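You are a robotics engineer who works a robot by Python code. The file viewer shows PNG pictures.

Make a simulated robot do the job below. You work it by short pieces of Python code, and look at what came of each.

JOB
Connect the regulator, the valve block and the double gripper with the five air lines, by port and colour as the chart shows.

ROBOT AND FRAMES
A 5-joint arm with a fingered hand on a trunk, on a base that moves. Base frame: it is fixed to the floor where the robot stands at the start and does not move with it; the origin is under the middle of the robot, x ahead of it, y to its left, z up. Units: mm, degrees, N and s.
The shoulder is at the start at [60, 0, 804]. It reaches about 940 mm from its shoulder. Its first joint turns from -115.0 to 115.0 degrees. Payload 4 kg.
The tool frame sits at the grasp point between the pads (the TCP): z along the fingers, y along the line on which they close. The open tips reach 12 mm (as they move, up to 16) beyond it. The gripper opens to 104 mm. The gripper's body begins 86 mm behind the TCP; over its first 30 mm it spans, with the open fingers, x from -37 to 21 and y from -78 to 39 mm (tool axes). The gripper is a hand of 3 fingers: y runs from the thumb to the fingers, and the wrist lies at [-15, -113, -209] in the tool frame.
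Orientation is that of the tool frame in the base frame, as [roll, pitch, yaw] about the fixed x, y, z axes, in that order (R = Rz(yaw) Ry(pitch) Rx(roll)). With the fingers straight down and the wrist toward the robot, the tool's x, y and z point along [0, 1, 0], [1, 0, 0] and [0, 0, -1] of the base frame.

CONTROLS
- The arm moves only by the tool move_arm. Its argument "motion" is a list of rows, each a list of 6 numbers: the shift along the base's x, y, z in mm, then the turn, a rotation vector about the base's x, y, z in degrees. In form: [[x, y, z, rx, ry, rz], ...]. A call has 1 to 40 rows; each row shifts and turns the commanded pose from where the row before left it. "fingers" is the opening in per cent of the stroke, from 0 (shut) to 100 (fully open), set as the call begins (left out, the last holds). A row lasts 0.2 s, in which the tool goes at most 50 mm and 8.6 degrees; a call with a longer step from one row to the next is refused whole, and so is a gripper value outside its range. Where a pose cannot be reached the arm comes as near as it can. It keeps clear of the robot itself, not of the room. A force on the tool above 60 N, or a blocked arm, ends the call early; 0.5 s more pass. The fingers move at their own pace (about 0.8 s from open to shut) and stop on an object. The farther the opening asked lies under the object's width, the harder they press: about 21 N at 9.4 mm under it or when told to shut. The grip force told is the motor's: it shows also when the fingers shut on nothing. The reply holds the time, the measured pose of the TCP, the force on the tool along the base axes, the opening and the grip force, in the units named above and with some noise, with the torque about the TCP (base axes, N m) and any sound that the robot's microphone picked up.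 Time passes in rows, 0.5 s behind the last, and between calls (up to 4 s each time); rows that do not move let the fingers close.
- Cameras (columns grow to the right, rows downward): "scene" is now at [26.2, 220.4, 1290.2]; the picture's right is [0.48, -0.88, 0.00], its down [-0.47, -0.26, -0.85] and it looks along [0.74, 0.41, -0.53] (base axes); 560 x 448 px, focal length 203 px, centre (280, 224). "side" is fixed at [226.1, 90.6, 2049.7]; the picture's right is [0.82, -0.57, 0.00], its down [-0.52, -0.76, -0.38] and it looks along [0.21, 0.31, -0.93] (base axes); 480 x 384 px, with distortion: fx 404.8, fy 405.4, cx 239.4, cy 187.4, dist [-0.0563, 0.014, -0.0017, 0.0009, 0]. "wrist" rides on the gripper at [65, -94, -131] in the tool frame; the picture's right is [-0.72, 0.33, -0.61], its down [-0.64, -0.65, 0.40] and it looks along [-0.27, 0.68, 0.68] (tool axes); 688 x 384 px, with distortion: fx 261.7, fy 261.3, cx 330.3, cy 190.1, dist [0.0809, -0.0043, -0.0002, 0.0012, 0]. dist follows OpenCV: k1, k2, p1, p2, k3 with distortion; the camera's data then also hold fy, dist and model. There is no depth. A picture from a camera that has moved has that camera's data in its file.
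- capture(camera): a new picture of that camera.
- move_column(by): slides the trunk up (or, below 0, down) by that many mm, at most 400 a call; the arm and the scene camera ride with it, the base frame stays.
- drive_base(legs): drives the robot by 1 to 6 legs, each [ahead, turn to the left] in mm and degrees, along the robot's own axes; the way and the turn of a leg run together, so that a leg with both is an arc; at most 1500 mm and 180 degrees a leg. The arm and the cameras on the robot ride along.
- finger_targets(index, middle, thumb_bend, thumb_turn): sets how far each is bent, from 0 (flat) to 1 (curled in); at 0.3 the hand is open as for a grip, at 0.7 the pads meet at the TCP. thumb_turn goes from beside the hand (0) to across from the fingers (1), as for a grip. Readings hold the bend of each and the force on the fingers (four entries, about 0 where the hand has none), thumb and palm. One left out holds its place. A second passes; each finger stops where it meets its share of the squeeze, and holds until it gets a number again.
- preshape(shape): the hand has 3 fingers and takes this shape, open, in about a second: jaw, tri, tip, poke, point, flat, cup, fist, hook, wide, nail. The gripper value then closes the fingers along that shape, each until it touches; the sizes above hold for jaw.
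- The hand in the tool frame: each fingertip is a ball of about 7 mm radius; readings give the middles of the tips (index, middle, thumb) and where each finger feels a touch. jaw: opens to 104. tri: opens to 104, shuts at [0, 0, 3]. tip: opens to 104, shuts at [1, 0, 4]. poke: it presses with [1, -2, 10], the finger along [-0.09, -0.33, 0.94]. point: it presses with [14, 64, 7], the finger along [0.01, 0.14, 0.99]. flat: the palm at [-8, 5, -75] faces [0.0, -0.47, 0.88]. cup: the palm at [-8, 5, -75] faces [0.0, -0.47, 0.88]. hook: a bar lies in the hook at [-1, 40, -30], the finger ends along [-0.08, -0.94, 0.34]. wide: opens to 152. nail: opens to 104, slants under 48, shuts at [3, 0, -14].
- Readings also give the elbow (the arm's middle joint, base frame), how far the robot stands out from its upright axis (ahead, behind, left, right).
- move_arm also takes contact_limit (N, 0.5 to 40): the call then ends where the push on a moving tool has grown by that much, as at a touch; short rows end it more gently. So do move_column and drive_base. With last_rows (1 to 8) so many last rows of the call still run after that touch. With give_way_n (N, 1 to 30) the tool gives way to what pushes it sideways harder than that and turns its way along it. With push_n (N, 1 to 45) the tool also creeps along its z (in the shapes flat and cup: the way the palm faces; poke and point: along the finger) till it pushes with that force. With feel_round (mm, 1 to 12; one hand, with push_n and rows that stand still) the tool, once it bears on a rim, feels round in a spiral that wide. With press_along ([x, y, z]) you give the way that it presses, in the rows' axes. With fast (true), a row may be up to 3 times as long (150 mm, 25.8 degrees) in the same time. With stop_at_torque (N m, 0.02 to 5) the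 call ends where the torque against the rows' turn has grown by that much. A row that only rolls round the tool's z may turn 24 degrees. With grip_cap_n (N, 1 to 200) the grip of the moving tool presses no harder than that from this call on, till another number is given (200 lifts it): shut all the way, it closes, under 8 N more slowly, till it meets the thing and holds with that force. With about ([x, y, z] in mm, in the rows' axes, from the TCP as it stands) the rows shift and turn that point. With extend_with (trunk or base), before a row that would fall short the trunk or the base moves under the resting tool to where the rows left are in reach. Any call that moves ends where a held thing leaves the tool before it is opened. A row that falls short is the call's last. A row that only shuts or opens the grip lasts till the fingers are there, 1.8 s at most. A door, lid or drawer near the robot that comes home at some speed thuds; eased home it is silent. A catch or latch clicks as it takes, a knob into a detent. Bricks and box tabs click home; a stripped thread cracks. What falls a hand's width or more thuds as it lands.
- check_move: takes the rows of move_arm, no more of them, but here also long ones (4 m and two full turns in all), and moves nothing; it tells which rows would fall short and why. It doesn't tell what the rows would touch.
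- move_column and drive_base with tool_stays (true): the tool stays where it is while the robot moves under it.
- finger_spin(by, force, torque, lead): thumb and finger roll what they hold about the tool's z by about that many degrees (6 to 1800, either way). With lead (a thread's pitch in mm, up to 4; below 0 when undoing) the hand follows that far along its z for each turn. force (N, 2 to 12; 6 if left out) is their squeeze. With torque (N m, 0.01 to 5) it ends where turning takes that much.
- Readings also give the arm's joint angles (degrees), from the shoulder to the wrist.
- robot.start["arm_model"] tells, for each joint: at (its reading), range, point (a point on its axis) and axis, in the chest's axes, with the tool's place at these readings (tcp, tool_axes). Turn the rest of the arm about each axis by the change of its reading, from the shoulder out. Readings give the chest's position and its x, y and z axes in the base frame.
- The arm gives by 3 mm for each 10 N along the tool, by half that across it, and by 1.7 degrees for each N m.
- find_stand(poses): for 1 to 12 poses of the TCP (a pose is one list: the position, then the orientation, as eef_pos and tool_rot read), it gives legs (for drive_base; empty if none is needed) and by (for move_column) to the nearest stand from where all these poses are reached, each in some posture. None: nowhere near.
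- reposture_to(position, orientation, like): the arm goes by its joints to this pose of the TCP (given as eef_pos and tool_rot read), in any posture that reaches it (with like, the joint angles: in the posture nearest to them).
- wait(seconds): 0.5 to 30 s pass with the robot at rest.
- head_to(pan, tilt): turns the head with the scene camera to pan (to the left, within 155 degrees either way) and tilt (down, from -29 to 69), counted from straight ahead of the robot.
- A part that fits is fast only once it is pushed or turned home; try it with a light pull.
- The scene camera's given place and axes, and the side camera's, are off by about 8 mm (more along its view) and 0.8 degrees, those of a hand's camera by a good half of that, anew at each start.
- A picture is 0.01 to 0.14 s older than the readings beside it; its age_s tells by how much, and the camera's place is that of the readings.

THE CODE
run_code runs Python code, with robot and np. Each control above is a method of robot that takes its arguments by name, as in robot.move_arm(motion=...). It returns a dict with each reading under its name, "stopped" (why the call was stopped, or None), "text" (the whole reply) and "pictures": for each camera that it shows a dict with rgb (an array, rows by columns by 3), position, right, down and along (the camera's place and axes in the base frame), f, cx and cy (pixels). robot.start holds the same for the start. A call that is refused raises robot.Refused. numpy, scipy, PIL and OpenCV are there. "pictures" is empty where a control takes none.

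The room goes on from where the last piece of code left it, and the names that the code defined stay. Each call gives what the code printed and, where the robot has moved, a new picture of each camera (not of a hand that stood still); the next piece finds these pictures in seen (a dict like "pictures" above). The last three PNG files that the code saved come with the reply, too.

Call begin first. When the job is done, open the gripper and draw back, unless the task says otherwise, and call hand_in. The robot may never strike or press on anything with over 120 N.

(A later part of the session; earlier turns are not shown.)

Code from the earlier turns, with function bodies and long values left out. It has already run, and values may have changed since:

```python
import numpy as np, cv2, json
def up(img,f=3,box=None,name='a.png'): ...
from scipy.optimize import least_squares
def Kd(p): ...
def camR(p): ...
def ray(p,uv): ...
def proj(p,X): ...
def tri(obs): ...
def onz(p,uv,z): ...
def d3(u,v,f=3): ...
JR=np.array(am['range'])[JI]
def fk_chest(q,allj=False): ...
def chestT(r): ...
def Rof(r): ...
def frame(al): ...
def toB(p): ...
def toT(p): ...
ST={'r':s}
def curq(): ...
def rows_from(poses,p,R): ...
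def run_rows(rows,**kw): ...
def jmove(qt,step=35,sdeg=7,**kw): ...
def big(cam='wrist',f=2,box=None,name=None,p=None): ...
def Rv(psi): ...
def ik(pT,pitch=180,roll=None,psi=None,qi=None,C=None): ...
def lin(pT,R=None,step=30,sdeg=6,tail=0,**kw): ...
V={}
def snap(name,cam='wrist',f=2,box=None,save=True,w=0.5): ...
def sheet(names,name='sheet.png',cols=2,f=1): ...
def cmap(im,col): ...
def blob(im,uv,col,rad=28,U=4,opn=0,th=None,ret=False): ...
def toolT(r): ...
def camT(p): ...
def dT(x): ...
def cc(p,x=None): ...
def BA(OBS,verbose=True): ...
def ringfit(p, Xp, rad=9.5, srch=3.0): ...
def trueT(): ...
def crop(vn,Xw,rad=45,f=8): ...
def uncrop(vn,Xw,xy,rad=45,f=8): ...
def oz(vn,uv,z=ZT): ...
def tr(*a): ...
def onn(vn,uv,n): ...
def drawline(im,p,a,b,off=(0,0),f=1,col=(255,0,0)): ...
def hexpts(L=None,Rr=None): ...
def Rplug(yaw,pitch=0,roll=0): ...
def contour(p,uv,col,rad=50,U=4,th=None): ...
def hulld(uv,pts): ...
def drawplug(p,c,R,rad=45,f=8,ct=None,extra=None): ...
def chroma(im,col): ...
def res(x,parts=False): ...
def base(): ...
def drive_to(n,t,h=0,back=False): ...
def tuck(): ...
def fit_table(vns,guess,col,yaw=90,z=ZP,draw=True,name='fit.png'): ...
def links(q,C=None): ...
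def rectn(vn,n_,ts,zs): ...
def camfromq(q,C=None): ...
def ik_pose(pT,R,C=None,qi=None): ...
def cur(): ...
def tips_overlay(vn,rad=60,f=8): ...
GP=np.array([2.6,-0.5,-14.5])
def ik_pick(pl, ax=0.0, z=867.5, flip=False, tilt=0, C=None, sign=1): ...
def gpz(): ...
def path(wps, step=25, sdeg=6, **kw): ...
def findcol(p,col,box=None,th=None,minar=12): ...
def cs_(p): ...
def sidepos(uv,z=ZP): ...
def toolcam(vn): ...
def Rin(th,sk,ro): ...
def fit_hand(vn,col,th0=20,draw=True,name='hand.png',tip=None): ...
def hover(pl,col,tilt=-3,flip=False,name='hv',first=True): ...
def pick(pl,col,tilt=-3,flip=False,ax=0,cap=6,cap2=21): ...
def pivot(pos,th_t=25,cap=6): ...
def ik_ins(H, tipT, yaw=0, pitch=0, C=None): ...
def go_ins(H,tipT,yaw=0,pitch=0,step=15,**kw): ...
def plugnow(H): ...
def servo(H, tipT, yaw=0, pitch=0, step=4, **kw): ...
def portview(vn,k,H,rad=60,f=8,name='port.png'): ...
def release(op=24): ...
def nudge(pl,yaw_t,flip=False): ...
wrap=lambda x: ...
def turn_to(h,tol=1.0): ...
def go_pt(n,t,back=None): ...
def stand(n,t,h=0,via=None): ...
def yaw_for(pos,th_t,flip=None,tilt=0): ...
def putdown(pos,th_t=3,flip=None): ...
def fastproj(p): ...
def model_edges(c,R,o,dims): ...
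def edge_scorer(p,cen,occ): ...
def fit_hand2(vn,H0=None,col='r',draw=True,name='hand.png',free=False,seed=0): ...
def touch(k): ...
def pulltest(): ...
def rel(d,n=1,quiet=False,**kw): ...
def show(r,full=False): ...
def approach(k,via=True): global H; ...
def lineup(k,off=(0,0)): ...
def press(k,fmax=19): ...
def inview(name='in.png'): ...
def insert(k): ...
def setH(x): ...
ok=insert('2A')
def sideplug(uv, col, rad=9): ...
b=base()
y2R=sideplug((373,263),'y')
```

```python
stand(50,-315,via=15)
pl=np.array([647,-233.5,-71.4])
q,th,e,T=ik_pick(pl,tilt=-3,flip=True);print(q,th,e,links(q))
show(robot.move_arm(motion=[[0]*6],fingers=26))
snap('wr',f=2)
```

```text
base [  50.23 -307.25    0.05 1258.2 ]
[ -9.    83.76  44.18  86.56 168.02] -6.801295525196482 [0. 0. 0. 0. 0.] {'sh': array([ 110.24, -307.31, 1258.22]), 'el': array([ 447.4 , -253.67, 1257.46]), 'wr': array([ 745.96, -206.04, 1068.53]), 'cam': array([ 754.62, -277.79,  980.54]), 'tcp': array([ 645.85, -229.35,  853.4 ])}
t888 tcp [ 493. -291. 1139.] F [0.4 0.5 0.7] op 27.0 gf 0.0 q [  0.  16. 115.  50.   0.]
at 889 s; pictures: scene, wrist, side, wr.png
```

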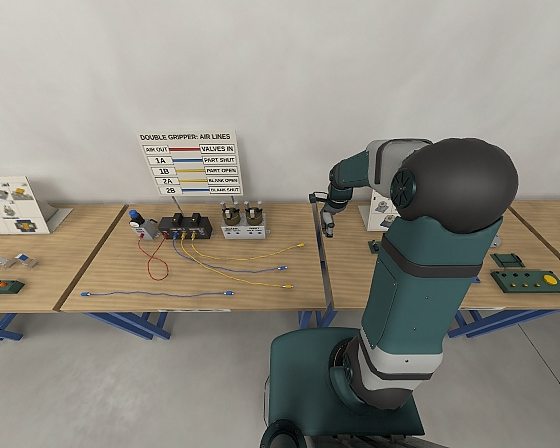

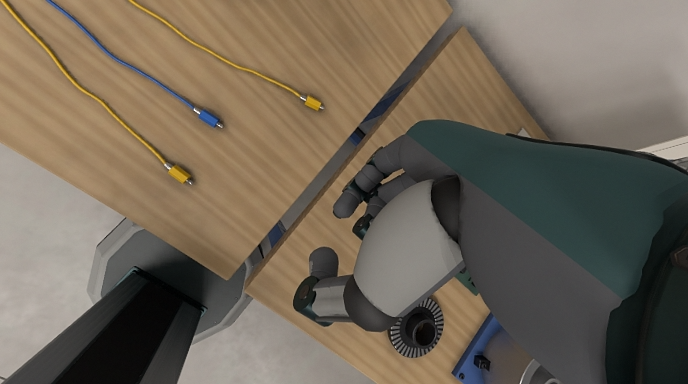

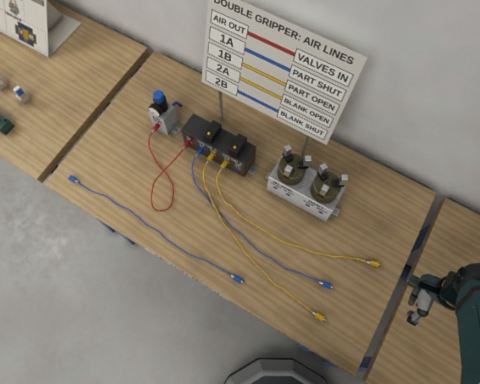

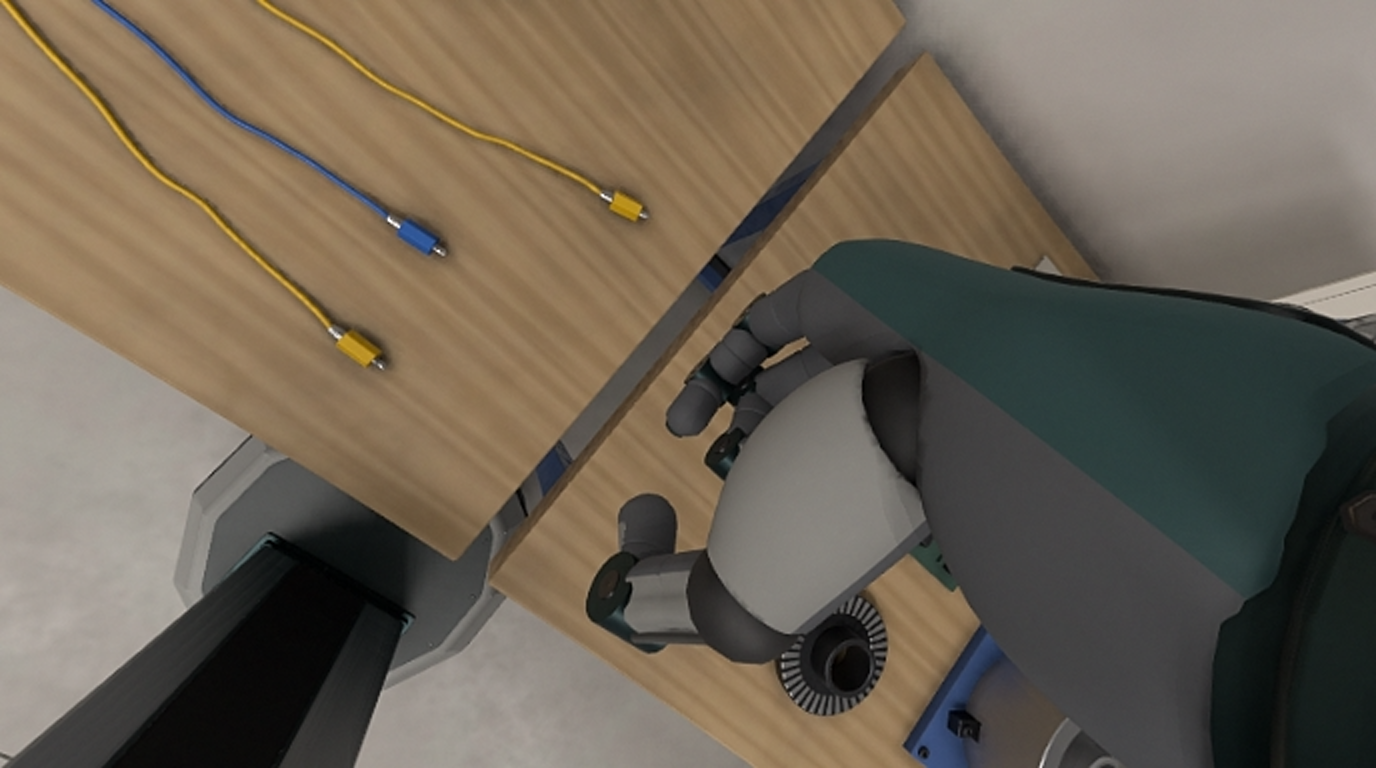

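```python
qs=path([(560,-240,1060,185,120),(620,-215,980,210,166)],dry=True);print(qs.min(0),qs.max(0))
path([(560,-240,1060,185,120),(620,-215,980,210,166)],step=25)
pl=hover(pl,'y',flip=True)
```

```text
[-10.91  16.16  71.13  45.47   5.41] [  0.36  58.79 114.54  80.08 166.  ]
t897 tcp [ 621. -217.  980.] F [ 0.3 -0.  -0.8] op 27.1 gf 0.0 q [-11.  59.  71.  80. 166.]  
plan q [ -9.05  84.45  42.77  87.33 168.1 ] theta -6.7 err 0.0
t898 tcp [ 642. -211.  934.] F [ 0.  -0.1  0.3] op 27.1 gf 0.1 q [-11.  72.  54.  89. 168.]  
t900 tcp [ 639. -207.  887.] F [-0.6  0.2 -0.2] op 27.1 gf 0.1 q [-12.  78.  50.  86. 168.]  
plug [ 647.3  -231.86  -70.67] med res 0.63
at 901 s; pictures: scene, wrist, side, fit.png
```

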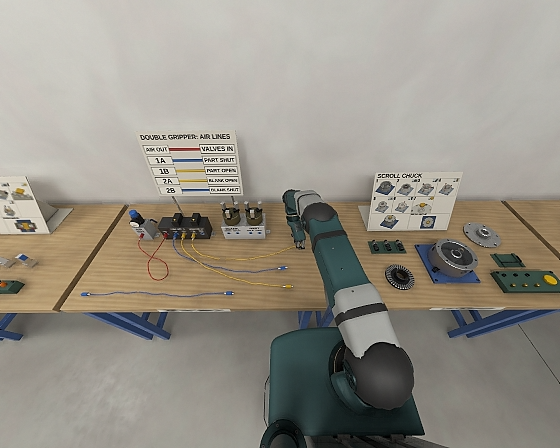

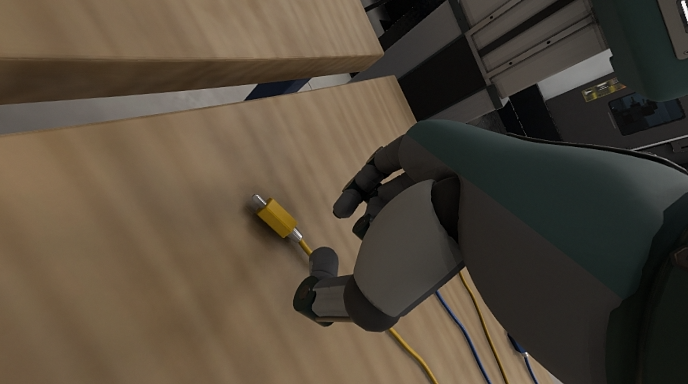

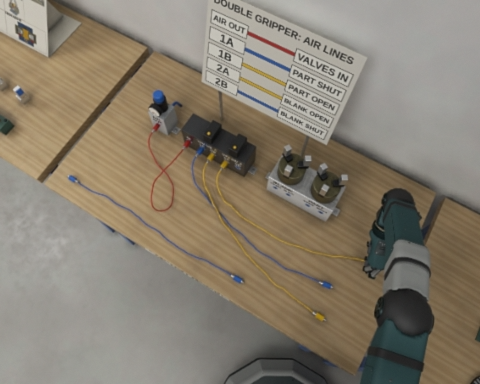

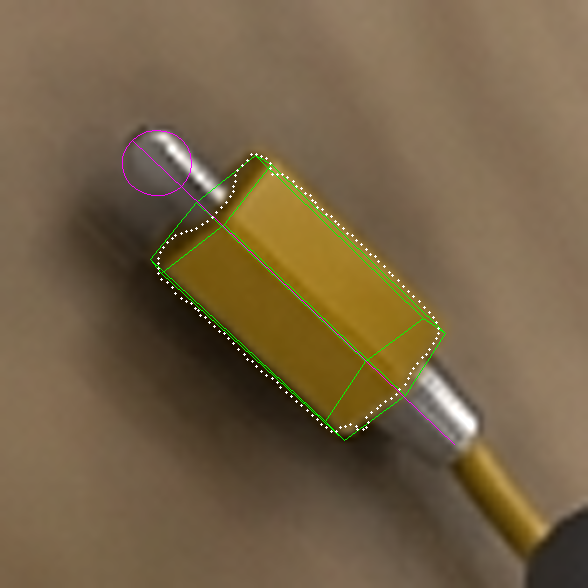

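```python
ok=pick(pl,'y',ax=1.5,flip=True);print(ok)
H=setH([5,-2.3,-13.8,-5,-3,44]);H=fit_hand2('pk2',H)
```

```text
theta -7.1 err 0.0
t902 tcp [ 646. -228.  867.] F [-0.5 -0.6 -0.6] op 27.1 gf 0.0 q [ -9.  82.  45.  88. 167.]  
t903 tcp [ 646. -226.  864.] F [ 0.3  0.6 -0.6] op 27.1 gf 0.0 q [ -9.  83.  44.  88. 167.]  
t906 tcp [ 647. -226.  855.] F [-0.4 -0.5  1.9] op 26.7 gf 0.2 q [ -9.  84.  42.  88. 167.] stopped in row 11: the force on the tool changed by as much as was ask touch: [[6.9, 16.4, -6.5], -, -]
touch at [ 646.96 -229.36  869.39] xy err [0.15 1.08]
t908 tcp [ 647. -225.  855.] F [-0.1  0.3  2.9] op 10.5 gf 6.5 q [ -9.  84.  42.  88. 167.]  touch: [[4.8, 7.5, -13.9], -, [3.1, -8.9, -12.3]]
[ 646.63 -228.68  868.84]
t909 tcp [ 646. -225.  864.] F [-0.3 -0.6 -0.3] op 10.6 gf 5.9 q [-10.  83.  44.  88. 168.]  touch: [[3.9, 7.5, -12.7], -, [3.4, -8.1, -12.3]]
t910 tcp [ 646. -225.  864.] F [-0.1  1.2  0.2] op 8.1 gf 20.9 q [ -9.  83.  44.  88. 168.]  touch: [[2.9, 6.2, -11.4], -, [2.4, -7.6, -12.3]]
t911 tcp [ 646. -227.  884.] F [-0.1  0.2  0.3] op 7.9 gf 21.3 q [ -9.  80.  47.  88. 167.]  touch: [[2.3, 6.6, -11.3], -, [1.5, -7.5, -12.5]]
[17.8, 0.1, 0.0, 0.1, 18.3, 0.1]
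True
pk2 c [  6.68  -2.43 -11.18] theta -4.4 skew -2.5 roll 55 tip [ 27.99  -3.38 -12.82] score 0.477 []
at 911 s; pictures: scene, wrist, side, tips.png, hand.png
```

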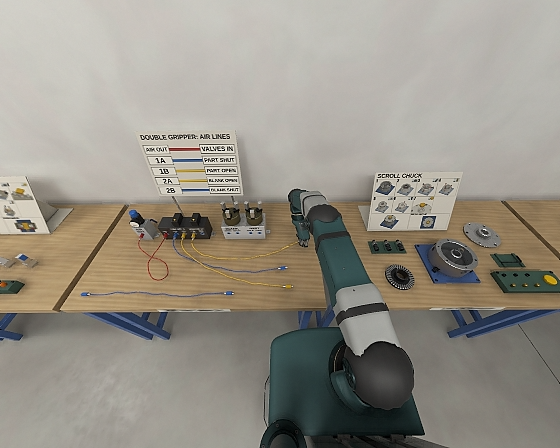

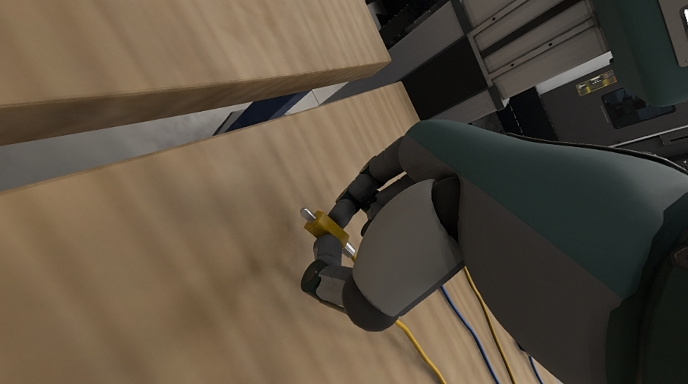

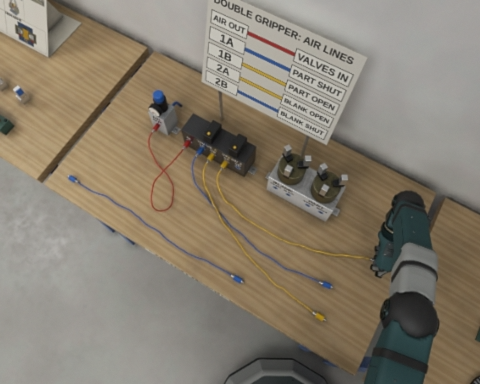

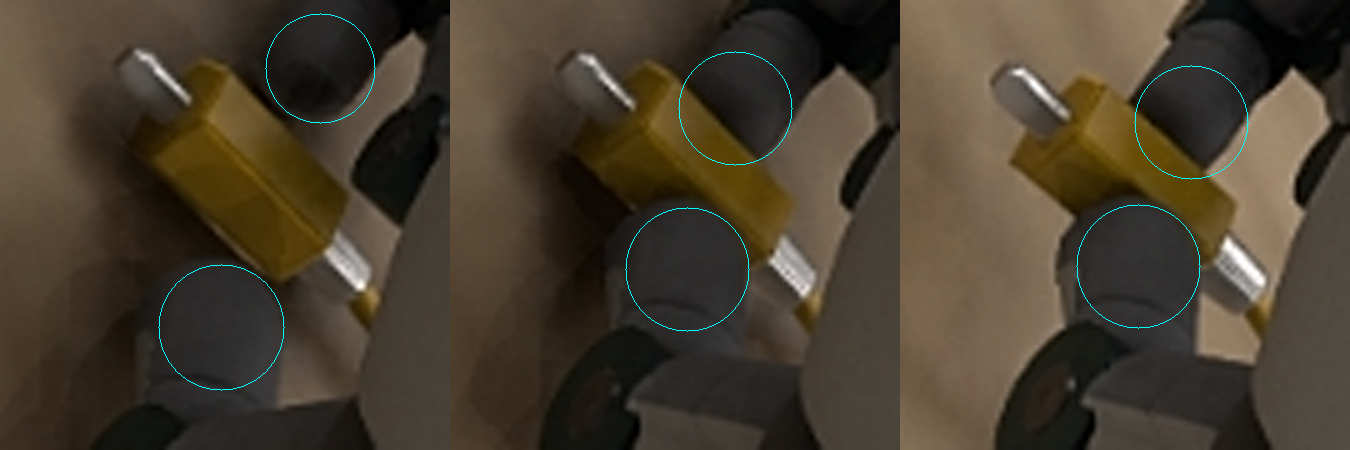

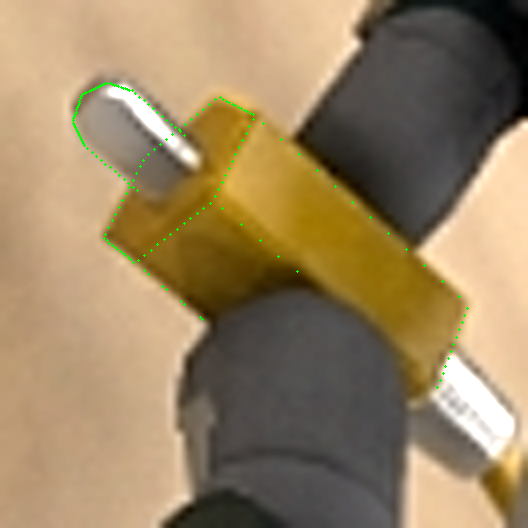

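```python
path([(620,-190,930,200,160),(550,-100,975,180,150)],step=12,contact_limit=4)
def drv(leg,keep=True):
    r=robot.drive_base(legs=[[float(leg[0]),float(leg[1])]],tool_stays=keep);ST['r']=r
    print('  drive',np.round(leg,0),base().round(1),toT(cur()[0]).round(0),curq().round(0),r['opening'],(r['stopped'] or '')[:150]);return not r['stopped']
def turn_keep(h,tol=1.5):
    for i in range(3):
        d=wrap(h-base()[2])
        if abs(d)<tol: break
        if not drv([0,d]): return False
    return True
ok=drv([-30,0]) and turn_keep(90)
snap('sd','side',f=3,box=(100,100,480,384))
```

```text
t919 tcp [550. -98. 974.] F [0.3 0.1 0.6] op 7.8 gf 20.8 q [-25.  39. 111.  30. 150.]  touch: [[1.5, 6.1, -10.6], -, [1.9, -8.5, -11.2]]
  drive [-30   0] [  18.8 -309.     0.  1258.4] [549. -98. 974.] [-23.  42. 105.  33. 148.] 7.6 
  drive [ 0. 90.] [  18.6 -309.1   92.4 1258.4] [541. -79. 974.] [ 76.  46.  97.  38. 140.] 6.3 
  drive [ 0. -2.] [  18.6 -309.1   90.  1258.4] [540. -77. 974.] [ 73.  46.  97.  38. 140.] 6.3
at 936 s; pictures: scene, wrist, side, sd.png
```

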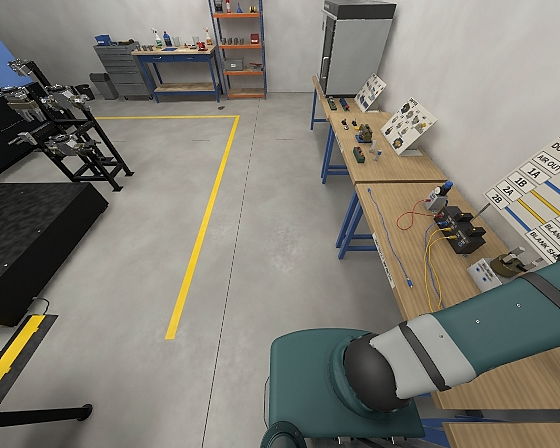

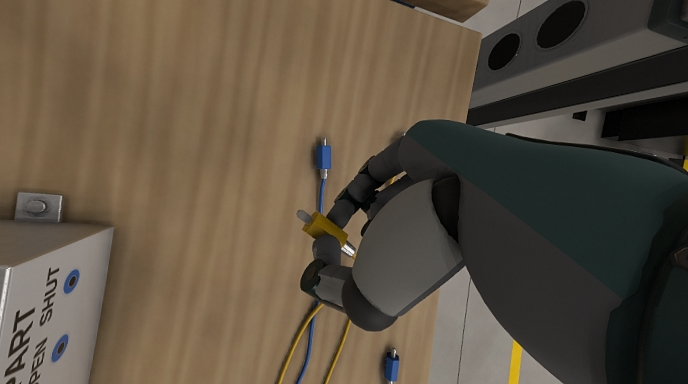

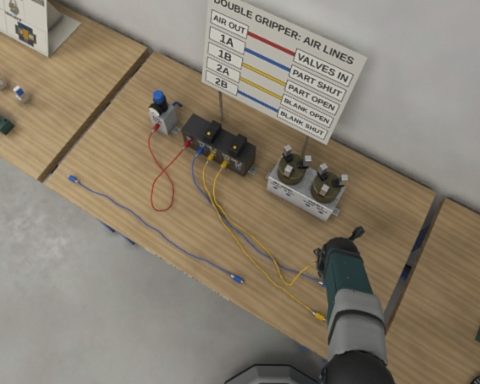

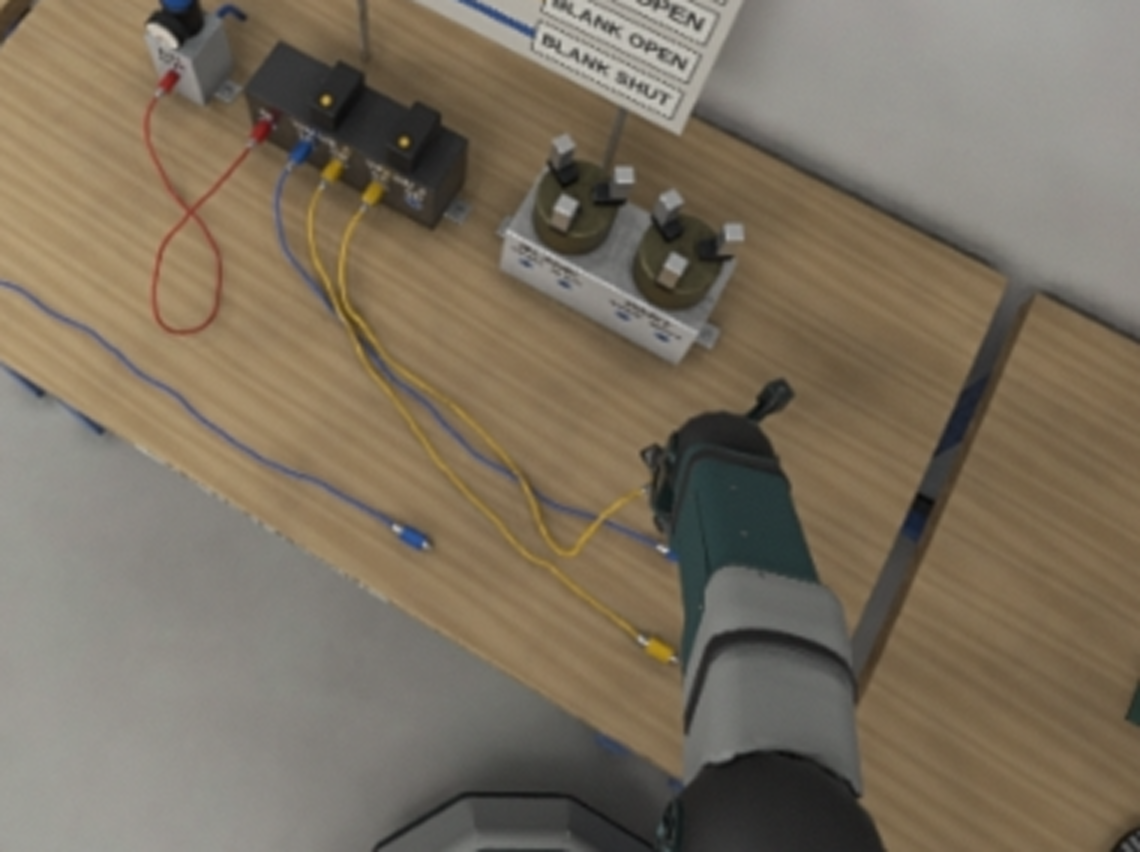

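```python
r=show(robot.move_arm(motion=[[0]*6]*2,fingers=0,grip_cap_n=12))
snap('c0',save=False,w=0);H=fit_hand2('c0',H)
```

```text
t937 tcp [540. -77. 974.] F [ 0.   0.3 -0.4] op 6.3 gf 12.9 q [ 73.  46.  97.  38. 140.]  touch: [[5.5, 4.8, -9.3], -, [4.7, -9.2, -11.4]]
c0 c [  8.29  -2.03 -10.19] theta -7.1 skew 0.5 roll 35 tip [ 29.53  -1.85 -12.86] score 0.350 []
at 937 s; pictures: scene, wrist, side, hand.png
```

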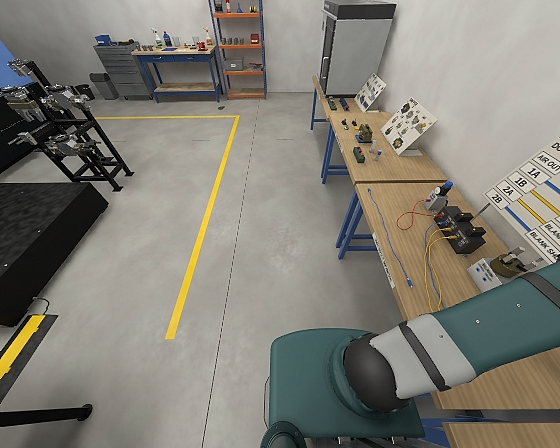

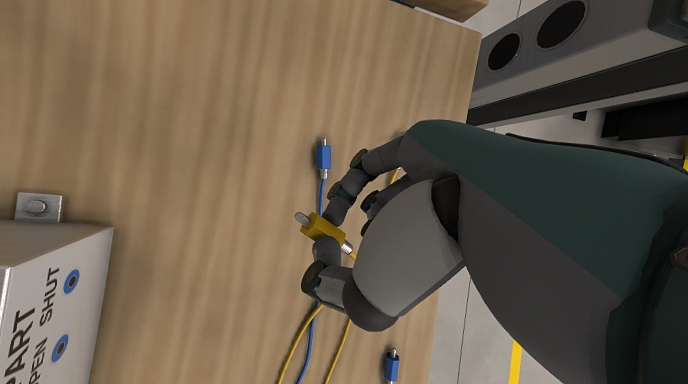

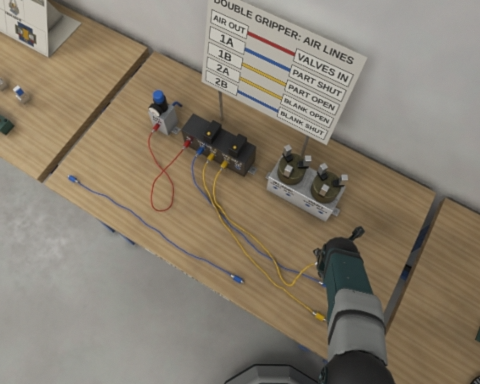

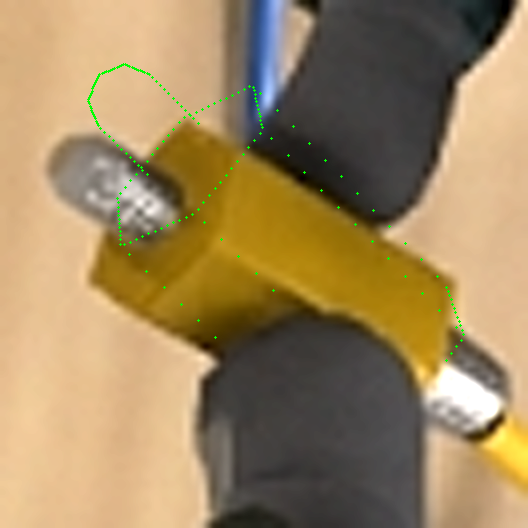

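```python
path([(575,20,905,175,100)],step=8,contact_limit=4)
snap('c1',f=2)
```

```text
t942 tcp [574.  20. 906.] F [ 0.1  0.5 -0.3] op 6.3 gf 11.1 q [ 67.  62.  78.  35. 100.]  touch: [[3.4, 5.0, -7.6], -, [2.8, -8.3, -11.3]]
at 943 s; pictures: scene, wrist, side, c1.png
```

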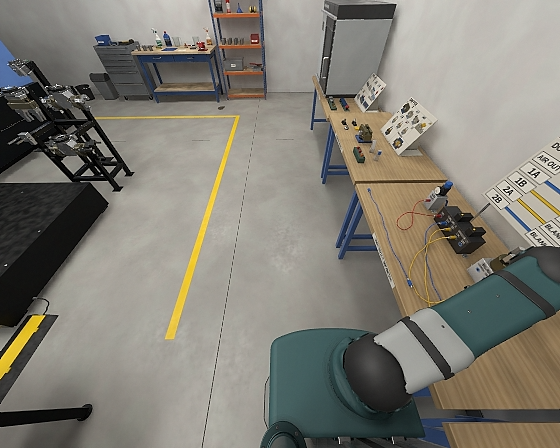

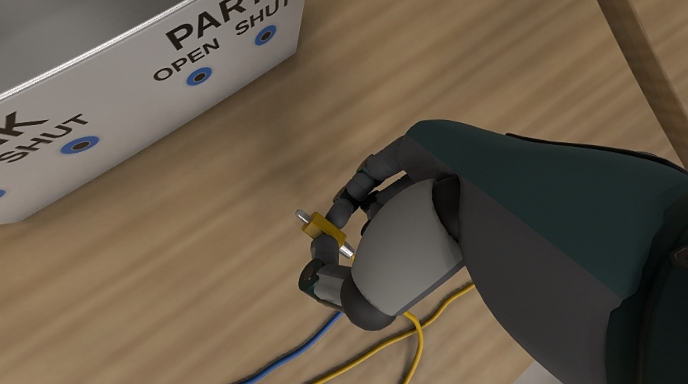

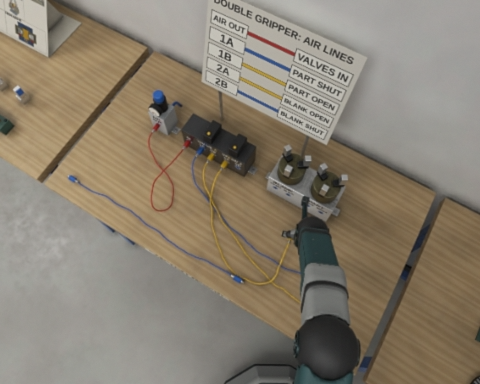

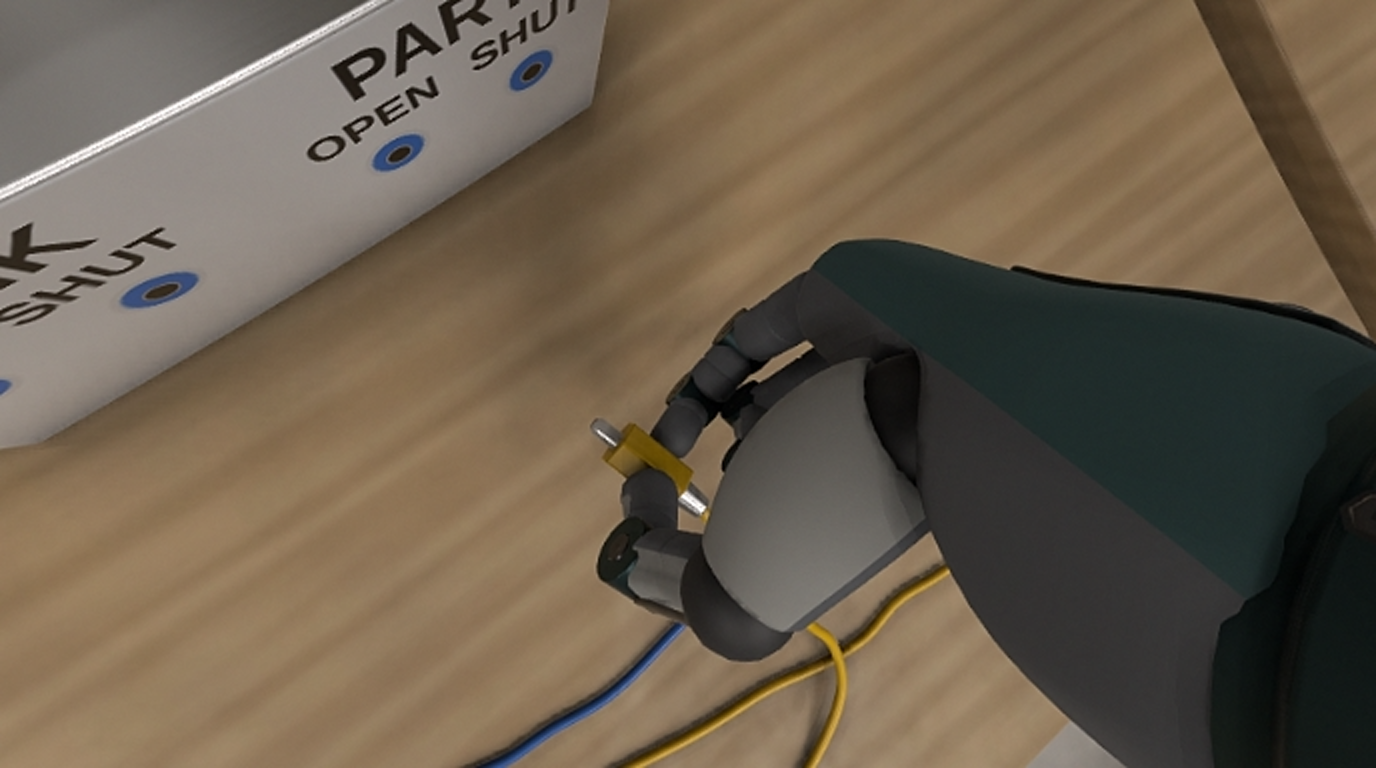

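```python
path([(580,35,888,180,100)],step=8,contact_limit=3)
ok=drv([330,0])
print(ST['r'].get('touch'))
snap('c1',f=2)
```

```text
t945 tcp [580.  37. 885.] F [ 0.   0.1 -0.4] op 6.3 gf 12.2 q [ 66.  69.  66.  45. 100.]  touch: [[2.9, 4.7, -8.6], -, [3.5, -8.2, -10.9]]
  drive [330   0] [  18.6   19.6   90.1 1257.7] [578.  33. 885.] [99. 63. 80. 37. 67.] 7.5 
[[1.7, 5.2, -9.1], None, [1.5, -7.9, -9.9]]
at 953 s; pictures: scene, wrist, side, c1.png
```

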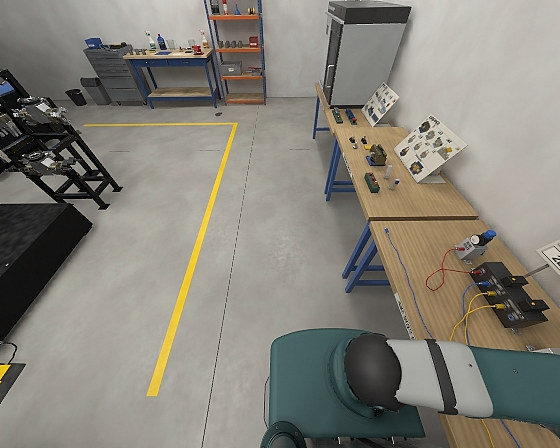

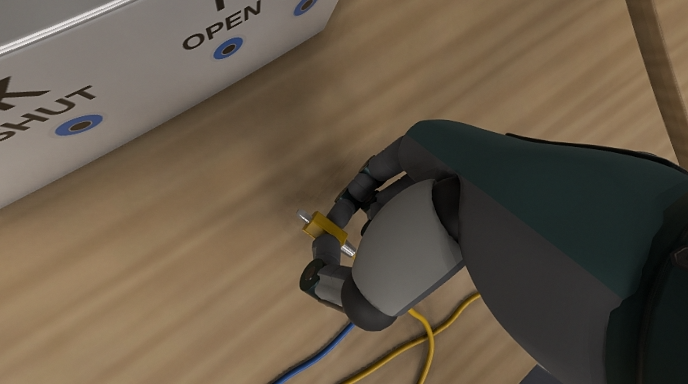

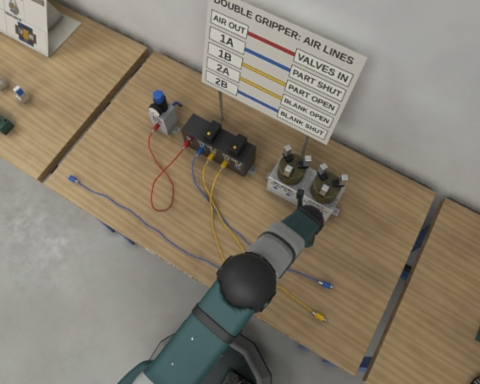

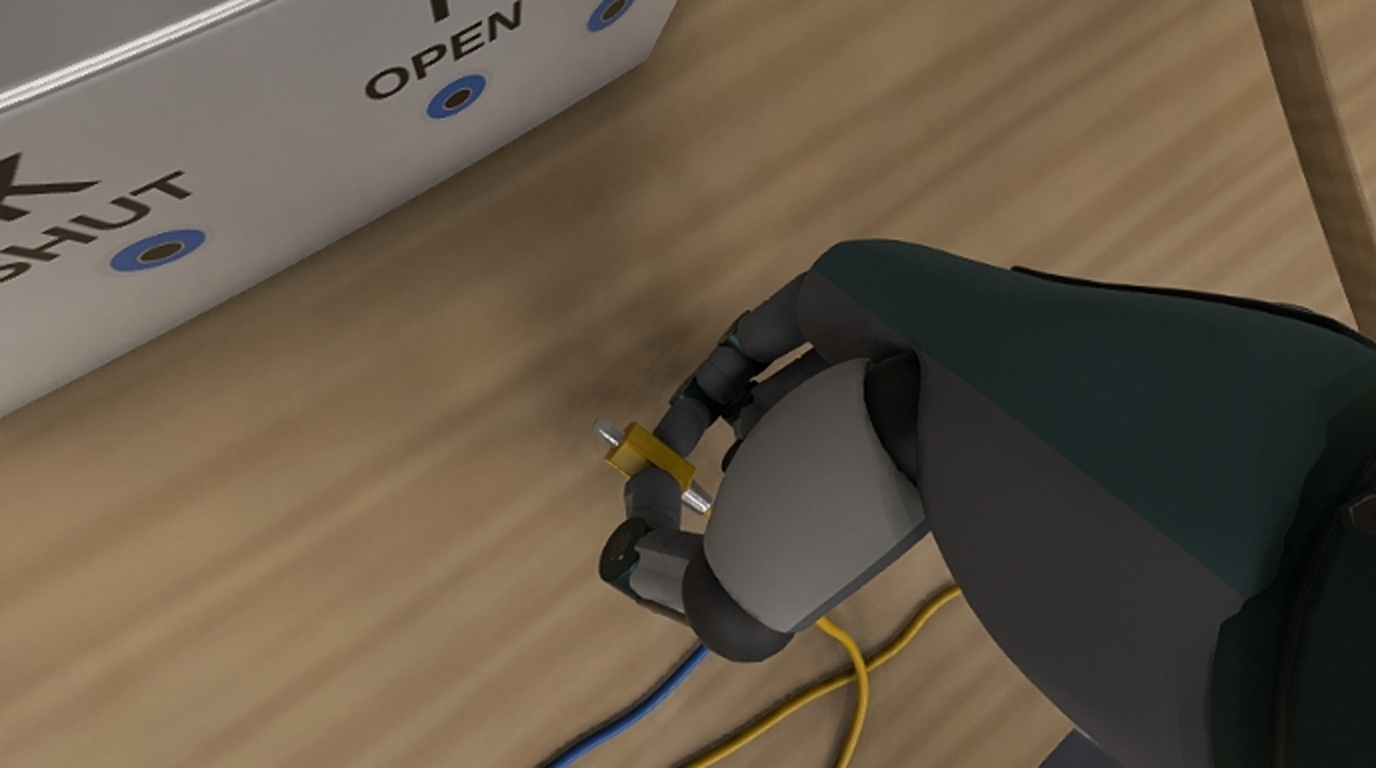

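```python
def q1for(pos):
    sh=links(curq())['sh'];return float(np.clip(wrap(base()[2]-np.degrees(np.arctan2(pos[1]-sh[1],pos[0]-sh[0]))),-111,111))
def ik_pick(pl,ax=0.0,z=867.5,flip=False,tilt=0,C=None,sign=1):
    C=chestT(ST['r']) if C is None else C
    a=Rplug(pl[2])[:,0];c=toB([pl[0],pl[1],z])-a*ax;q1=q1for(pl)
    def res(q):
        T=C@fk_chest(q);return np.r_[T[:3,3]+T[:3,:3]@GP-c,300*T[:3,1]@a,300*(T[2,1]-np.sin(np.radians(tilt)))]
    best=None
    for qi in ([[q1,40,80,23,0],[q1,20,120,3,0]] if not flip else [[q1,40,80,97,165],[q1,40,80,97,-165]]):
        o=least_squares(res,qi,bounds=(JR[:,0],JR[:,1]))
        if best is None or o.cost<best.cost-1e-6: best=o
    T=C@fk_chest(best.x);th=np.degrees(np.arctan2(T[:3,2]@a*sign,-T[2,2]))
    return best.x,th,best.fun,T
def ik_ins(H,tipT,yaw=0,pitch=0,C=None):
    C=chestT(ST['r']) if C is None else C
    a=Rplug(yaw,pitch)[:,0]
    def res(q):
        T=C@fk_chest(q);return np.r_[T[:3,3]+T[:3,:3]@H['tip']-toB(tipT),200*(T[:3,:3]@H['a']-a)]
    o=least_squares(res,[q1for(tipT),40,90,35,90],bounds=(JR[:,0],JR[:,1]))
    return o.x,np.abs(o.fun).max(),C@fk_chest(o.x)
def yaw_for(pos,th_t,flip=None,tilt=0):
    flip=abs(curq()[4])>100 if flip is None else flip
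    y0=base()[2]-q1for(pos)+(90-th_t*1.3 if not flip else -90-th_t*1.3)
    return least_squares(lambda y:ik_pick([pos[0],pos[1],y[0]],flip=flip,tilt=tilt)[1]-th_t,[y0],diff_step=1e-3).x[0]
def pivot(pos,th_t=25,cap=6,flip=False,cap2=21,n=15):
    y=yaw_for(pos,th_t,flip);q,th,e,T=ik_pick([pos[0],pos[1],y],flip=flip);pp=toT(T[:3,3]);print('yaw',y,q,th,e)
    path([(*(pp+[0,0,28]),q[1]+q[2]+q[3],q[4])],step=10)
    lin(pp+[0,0,12],R=T[:3,:3],step=4,contact_limit=3)
    r=show(robot.move_arm(motion=[[0,0,-1.0,0,0,0]]*n,contact_limit=5,fingers=0,grip_cap_n=cap));print(gpz())
    snap('pv0',save=False,w=0)
    r=show(robot.move_arm(motion=[[0]*6]*3,fingers=0,grip_cap_n=cap2))
    r=show(robot.move_arm(motion=[[0,0,7,0,0,0]]*4));print(r['finger forces'])
    snap('pv1',save=False)
for th in (10,18,29):
    y=yaw_for([585,50],th,False);print(th,y,ik_pick([585,50,y])[:3])
pivot([585,50],th_t=16,cap=4,cap2=12)
sheet([tips_overlay(v,rad=45,f=5) for v in('pv0','pv1')],'tips.png',cols=2)
```

```text
10 71.60760066338737 (array([ 95.51,  61.22, 103.47, -22.84,  16.32]), np.float64(10.000000002104553), array([ 0., -0.,  0., -0., -0.]))
18 61.89825909997764 (array([ 95.9 ,  61.92, 105.15, -27.65,  28.36]), np.float64(18.000000005354607), array([ 0.,  0., -0.,  0.,  0.]))
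29 51.143888850991246 (array([ 96.19,  63.8 , 107.44, -36.94,  42.64]), np.float64(28.99999999392512), array([-0.,  0., -0.,  0., -0.]))
yaw 64.18638776789729 [ 95.82  61.7  104.71 -26.27  25.47] 16.000000004349385 [-0.  0.  0.  0. -0.]
t957 tcp [587.  50. 881.] F [0.4 0.1 0.9] op 7.5 gf 12.3 q [ 96.  57. 107. -24.  26.]  touch: [[0.9, 5.2, -9.0], -, [3.2, -7.8, -10.2]]
t958 tcp [587.  51. 864.] F [-0.4 -0.  -0.1] op 7.5 gf 11.7 q [ 96.  60. 105. -25.  26.]  touch: [[1.2, 5.0, -9.0], -, [2.6, -7.3, -10.3]]
t961 tcp [586.  50. 857.] F [0.7 0.7 1.3] op 7.9 gf 4.1 q [ 96.  61. 105. -26.  26.] stopped in row 13: the force on the tool changed by as much as was ask touch: [[3.5, 5.9, -10.5], -, [5.0, -9.4, -10.6]]
[585.12  47.55 871.39]
t962 tcp [586.  50. 857.] F [ 0.1 -0.2  1.9] op 7.8 gf 11.6 q [ 96.  61. 105. -26.  26.]  touch: [[2.3, 5.4, -9.0], -, [3.8, -9.0, -12.6]]
t963 tcp [588.  50. 883.] F [ 0.5 -0.6  0.3] op 7.8 gf 11.7 q [ 96.  57. 107. -24.  26.]  touch: [[1.9, 4.4, -8.9], -, [3.1, -9.0, -9.7]]
[11.3, 0.0, 0.1, 0.0, 11.2, 0.1]
at 964 s; pictures: scene, wrist, side, tips.png
```

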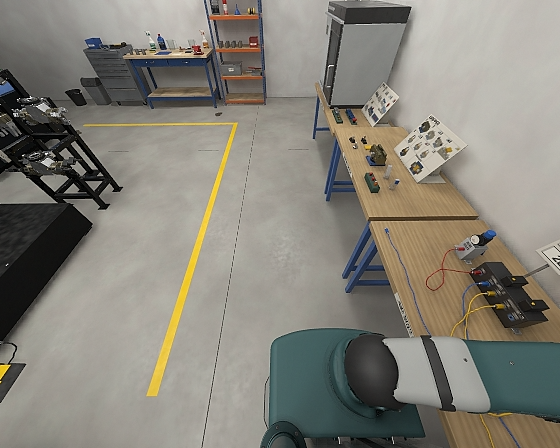

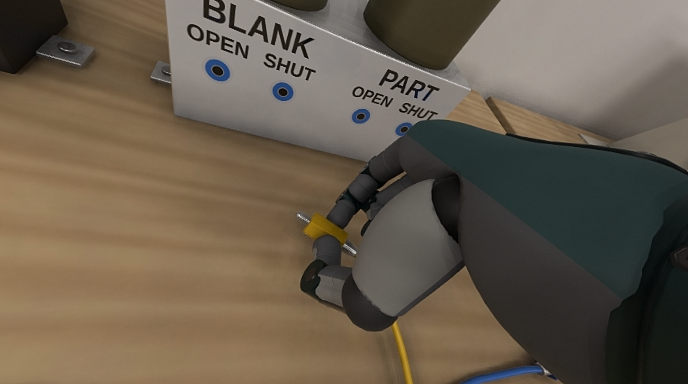

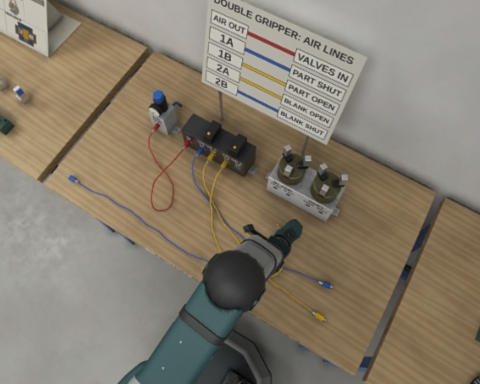

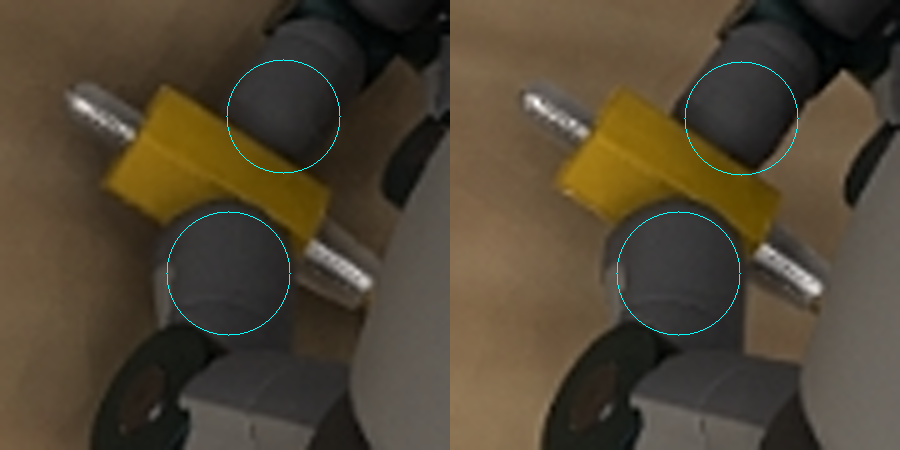

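```python
def reseat(pos,th_t=7,op=16,flip=False,tilt=-3,back=0,push=3):
    y=yaw_for(pos,th_t,flip,tilt);q,th,e,T=ik_pick([pos[0],pos[1],y],flip=flip,tilt=tilt);pp=toT(T[:3,3]);print('yaw',y,q,th,e)
    path([(*(pp+[0,0,26]),q[1]+q[2]+q[3],q[4])],step=10)
    lin(pp+[0,0,12],R=T[:3,:3],step=4,contact_limit=3)
    r=show(robot.move_arm(motion=[[0,0,-1.0,0,0,0]]*15,contact_limit=2.5,fingers=0,grip_cap_n=5));print(gpz())
    r=show(robot.move_arm(motion=[[0]*6]*2,fingers=op))
    snap('pk0',save=False,w=0)
    d=-Rplug(y)[:,0]*back
    if back: robot.move_arm(motion=[[float(d[0]),float(d[1]),0,0,0,0]])
    r=show(robot.move_arm(motion=[[0,0,-1.0,0,0,0]]*8,contact_limit=2.5));print(gpz())
    snap('pk1',save=False,w=0)
    sheet([tips_overlay(v,rad=45,f=5) for v in('pk0','pk1')],'tips.png',cols=2)
def close_up(cap=6,cap2=21,push=3):
    r=show(robot.move_arm(motion=[[0]*6]*4,fingers=0,grip_cap_n=cap,push_n=push));print(gpz())
    snap('pk1',save=False,w=0)
    r=show(robot.move_arm(motion=[[0,0,3,0,0,0]]*3))
    r=show(robot.move_arm(motion=[[0]*6]*3,fingers=0,grip_cap_n=cap2))
    r=show(robot.move_arm(motion=[[0,0,7,0,0,0]]*2));print(r['finger forces'])
    snap('pk2',save=False)
    sheet([tips_overlay(v,rad=45,f=5) for v in('pk1','pk2')],'tips.png',cols=2)
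reseat([585,55],th_t=7,op=15)
```

```text
yaw 75.37350207686542 [ 94.87  60.81 101.44 -16.86  12.35] 7.00000000132733 [-0.  0.  0.  0.  0.]
t965 tcp [585.  55. 880.] F [-0.4  0.7 -0.2] op 7.8 gf 12.2 q [ 95.  57. 104. -15.  12.]  touch: [[1.0, 5.1, -9.5], -, [3.0, -8.7, -9.8]]
t966 tcp [586.  56. 866.] F [-0.4 -0.5  0.3] op 7.8 gf 11.9 q [ 95.  59. 102. -16.  12.]  touch: [[0.3, 5.0, -9.1], -, [3.1, -9.1, -10.6]]
t968 tcp [583.  55. 857.] F [ 0.4 -0.4  1.9] op 8.2 gf 5.4 q [ 95.  60. 102. -17.  12.] stopped in row 10: the force on the tool changed by as much as was ask touch: [[1.2, 4.8, -11.0], -, [2.2, -8.2, -10.8]]
[583.9   55.53 871.36]
t970 tcp [583.  55. 856.] F [-0.5  0.9  0.3] op 14.6 gf 0.0 q [ 95.  60. 102. -17.  12.]  
t971 tcp [584.  55. 853.] F [-0.7  0.1  0.6] op 15.6 gf 0.0 q [ 95.  61. 101. -17.  12.] stopped in row 7: the force on the tool changed by as much as was aske touch: [[4.7, 15.0, -8.3], -, -]
[584.92  54.47 868.4 ]
at 971 s; pictures: scene, wrist, side, tips.png
```

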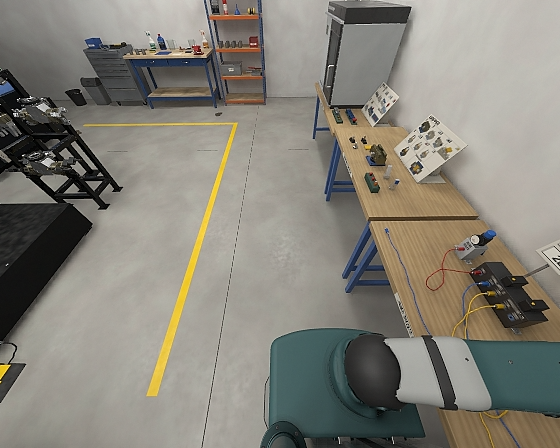

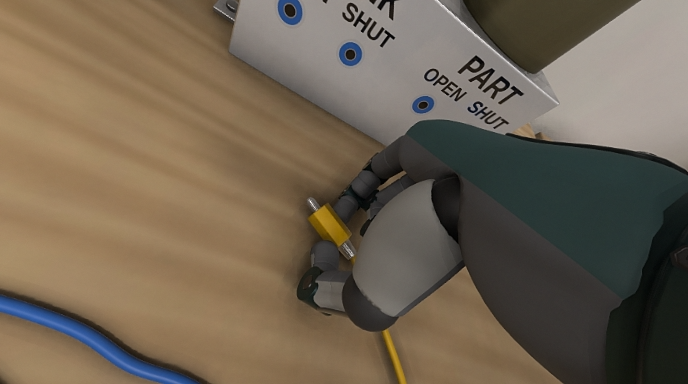

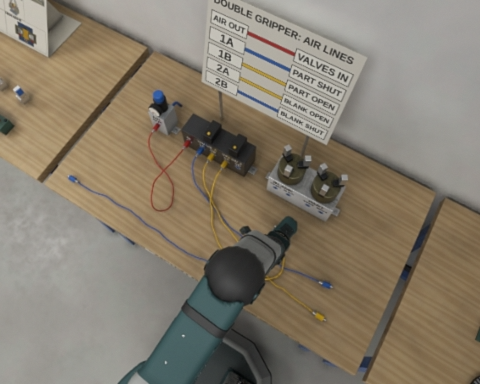

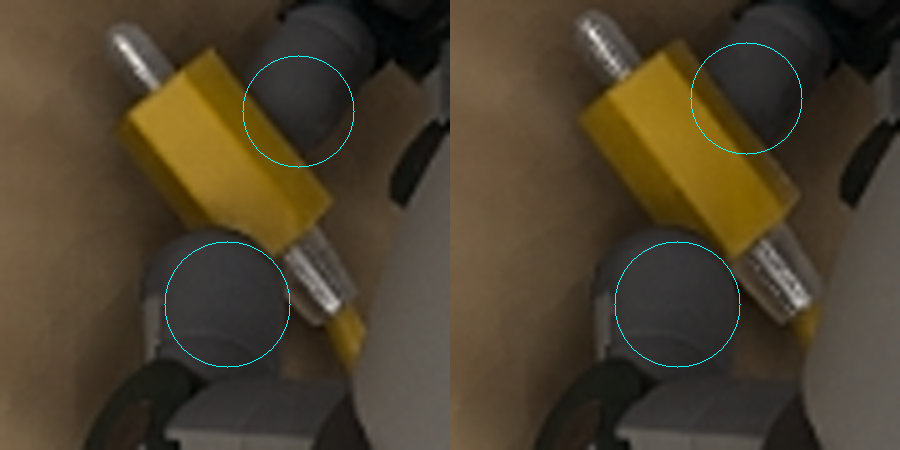

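```python
g=gpz();pl=fit_table(['pk1'],[g[0],g[1]],'y',yaw=55);print(g,pl)
ft=np.array(ST['r']['fingertips']);p,R=cur();print([toT(p+R@f) for f in ft])
```

```text
plug [587.43  59.37  58.39] med res 0.64
[584.92  54.47 868.4 ] [587.43  59.37  58.39]
[array([599.01,  51.73, 866.59]), array([580.36,  38.04, 910.5 ]), array([568.39,  58.04, 868.85])]
at 971 s; pictures: fit.png
```

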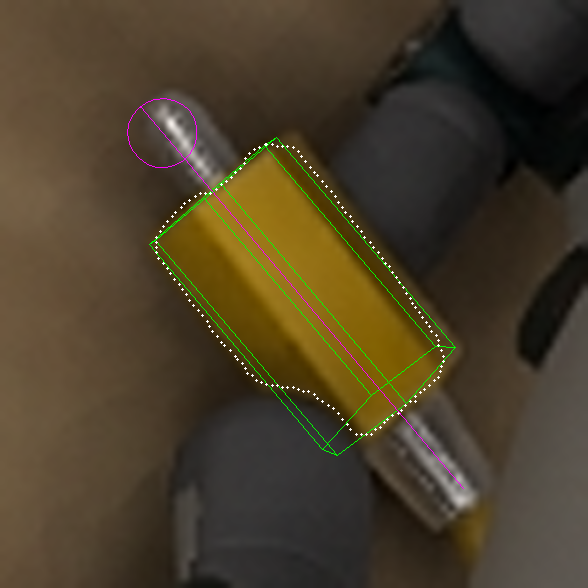

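```python
y=yaw_for(pl[:2],11,False,-3);q,th,e,T=ik_pick([pl[0],pl[1],y],tilt=-3,ax=1.0,z=870.5);print(y,q,th)
lin(toT(T[:3,3]),R=T[:3,:3],step=2,sdeg=2,contact_limit=3)
r=show(robot.move_arm(motion=[[0,0,-1.0,0,0,0]]*7,contact_limit=2.5));print(gpz())
snap('pk0',save=False,w=0);g=gpz();pl=fit_table(['pk0'],[g[0],g[1]],'y',yaw=55);print(g,pl)
```

```text
70.2350277566258 [ 94.75  60.64 102.11 -18.2   19.02] 10.928329253017688
t973 tcp [586.  60. 857.] F [-0.1 -0.   0.1] op 14.1 gf 0.2 q [ 95.  61. 102. -19.  19.]  
t974 tcp [587.  59. 854.] F [-0.2  0.2  0.3] op 14.8 gf 0.1 q [ 95.  61. 102. -18.  19.] stopped in row 5: the force on the tool changed by as much as was aske touch: [[-1.2, 15.7, -8.8], -, [-1.3, -9.9, -9.1]]
[586.17  59.14 868.74]
plug [588.94  63.34  57.95] med res 0.59
[586.17  59.14 868.74] [588.94  63.34  57.95]
at 974 s; pictures: scene, wrist, side, fit.png
```

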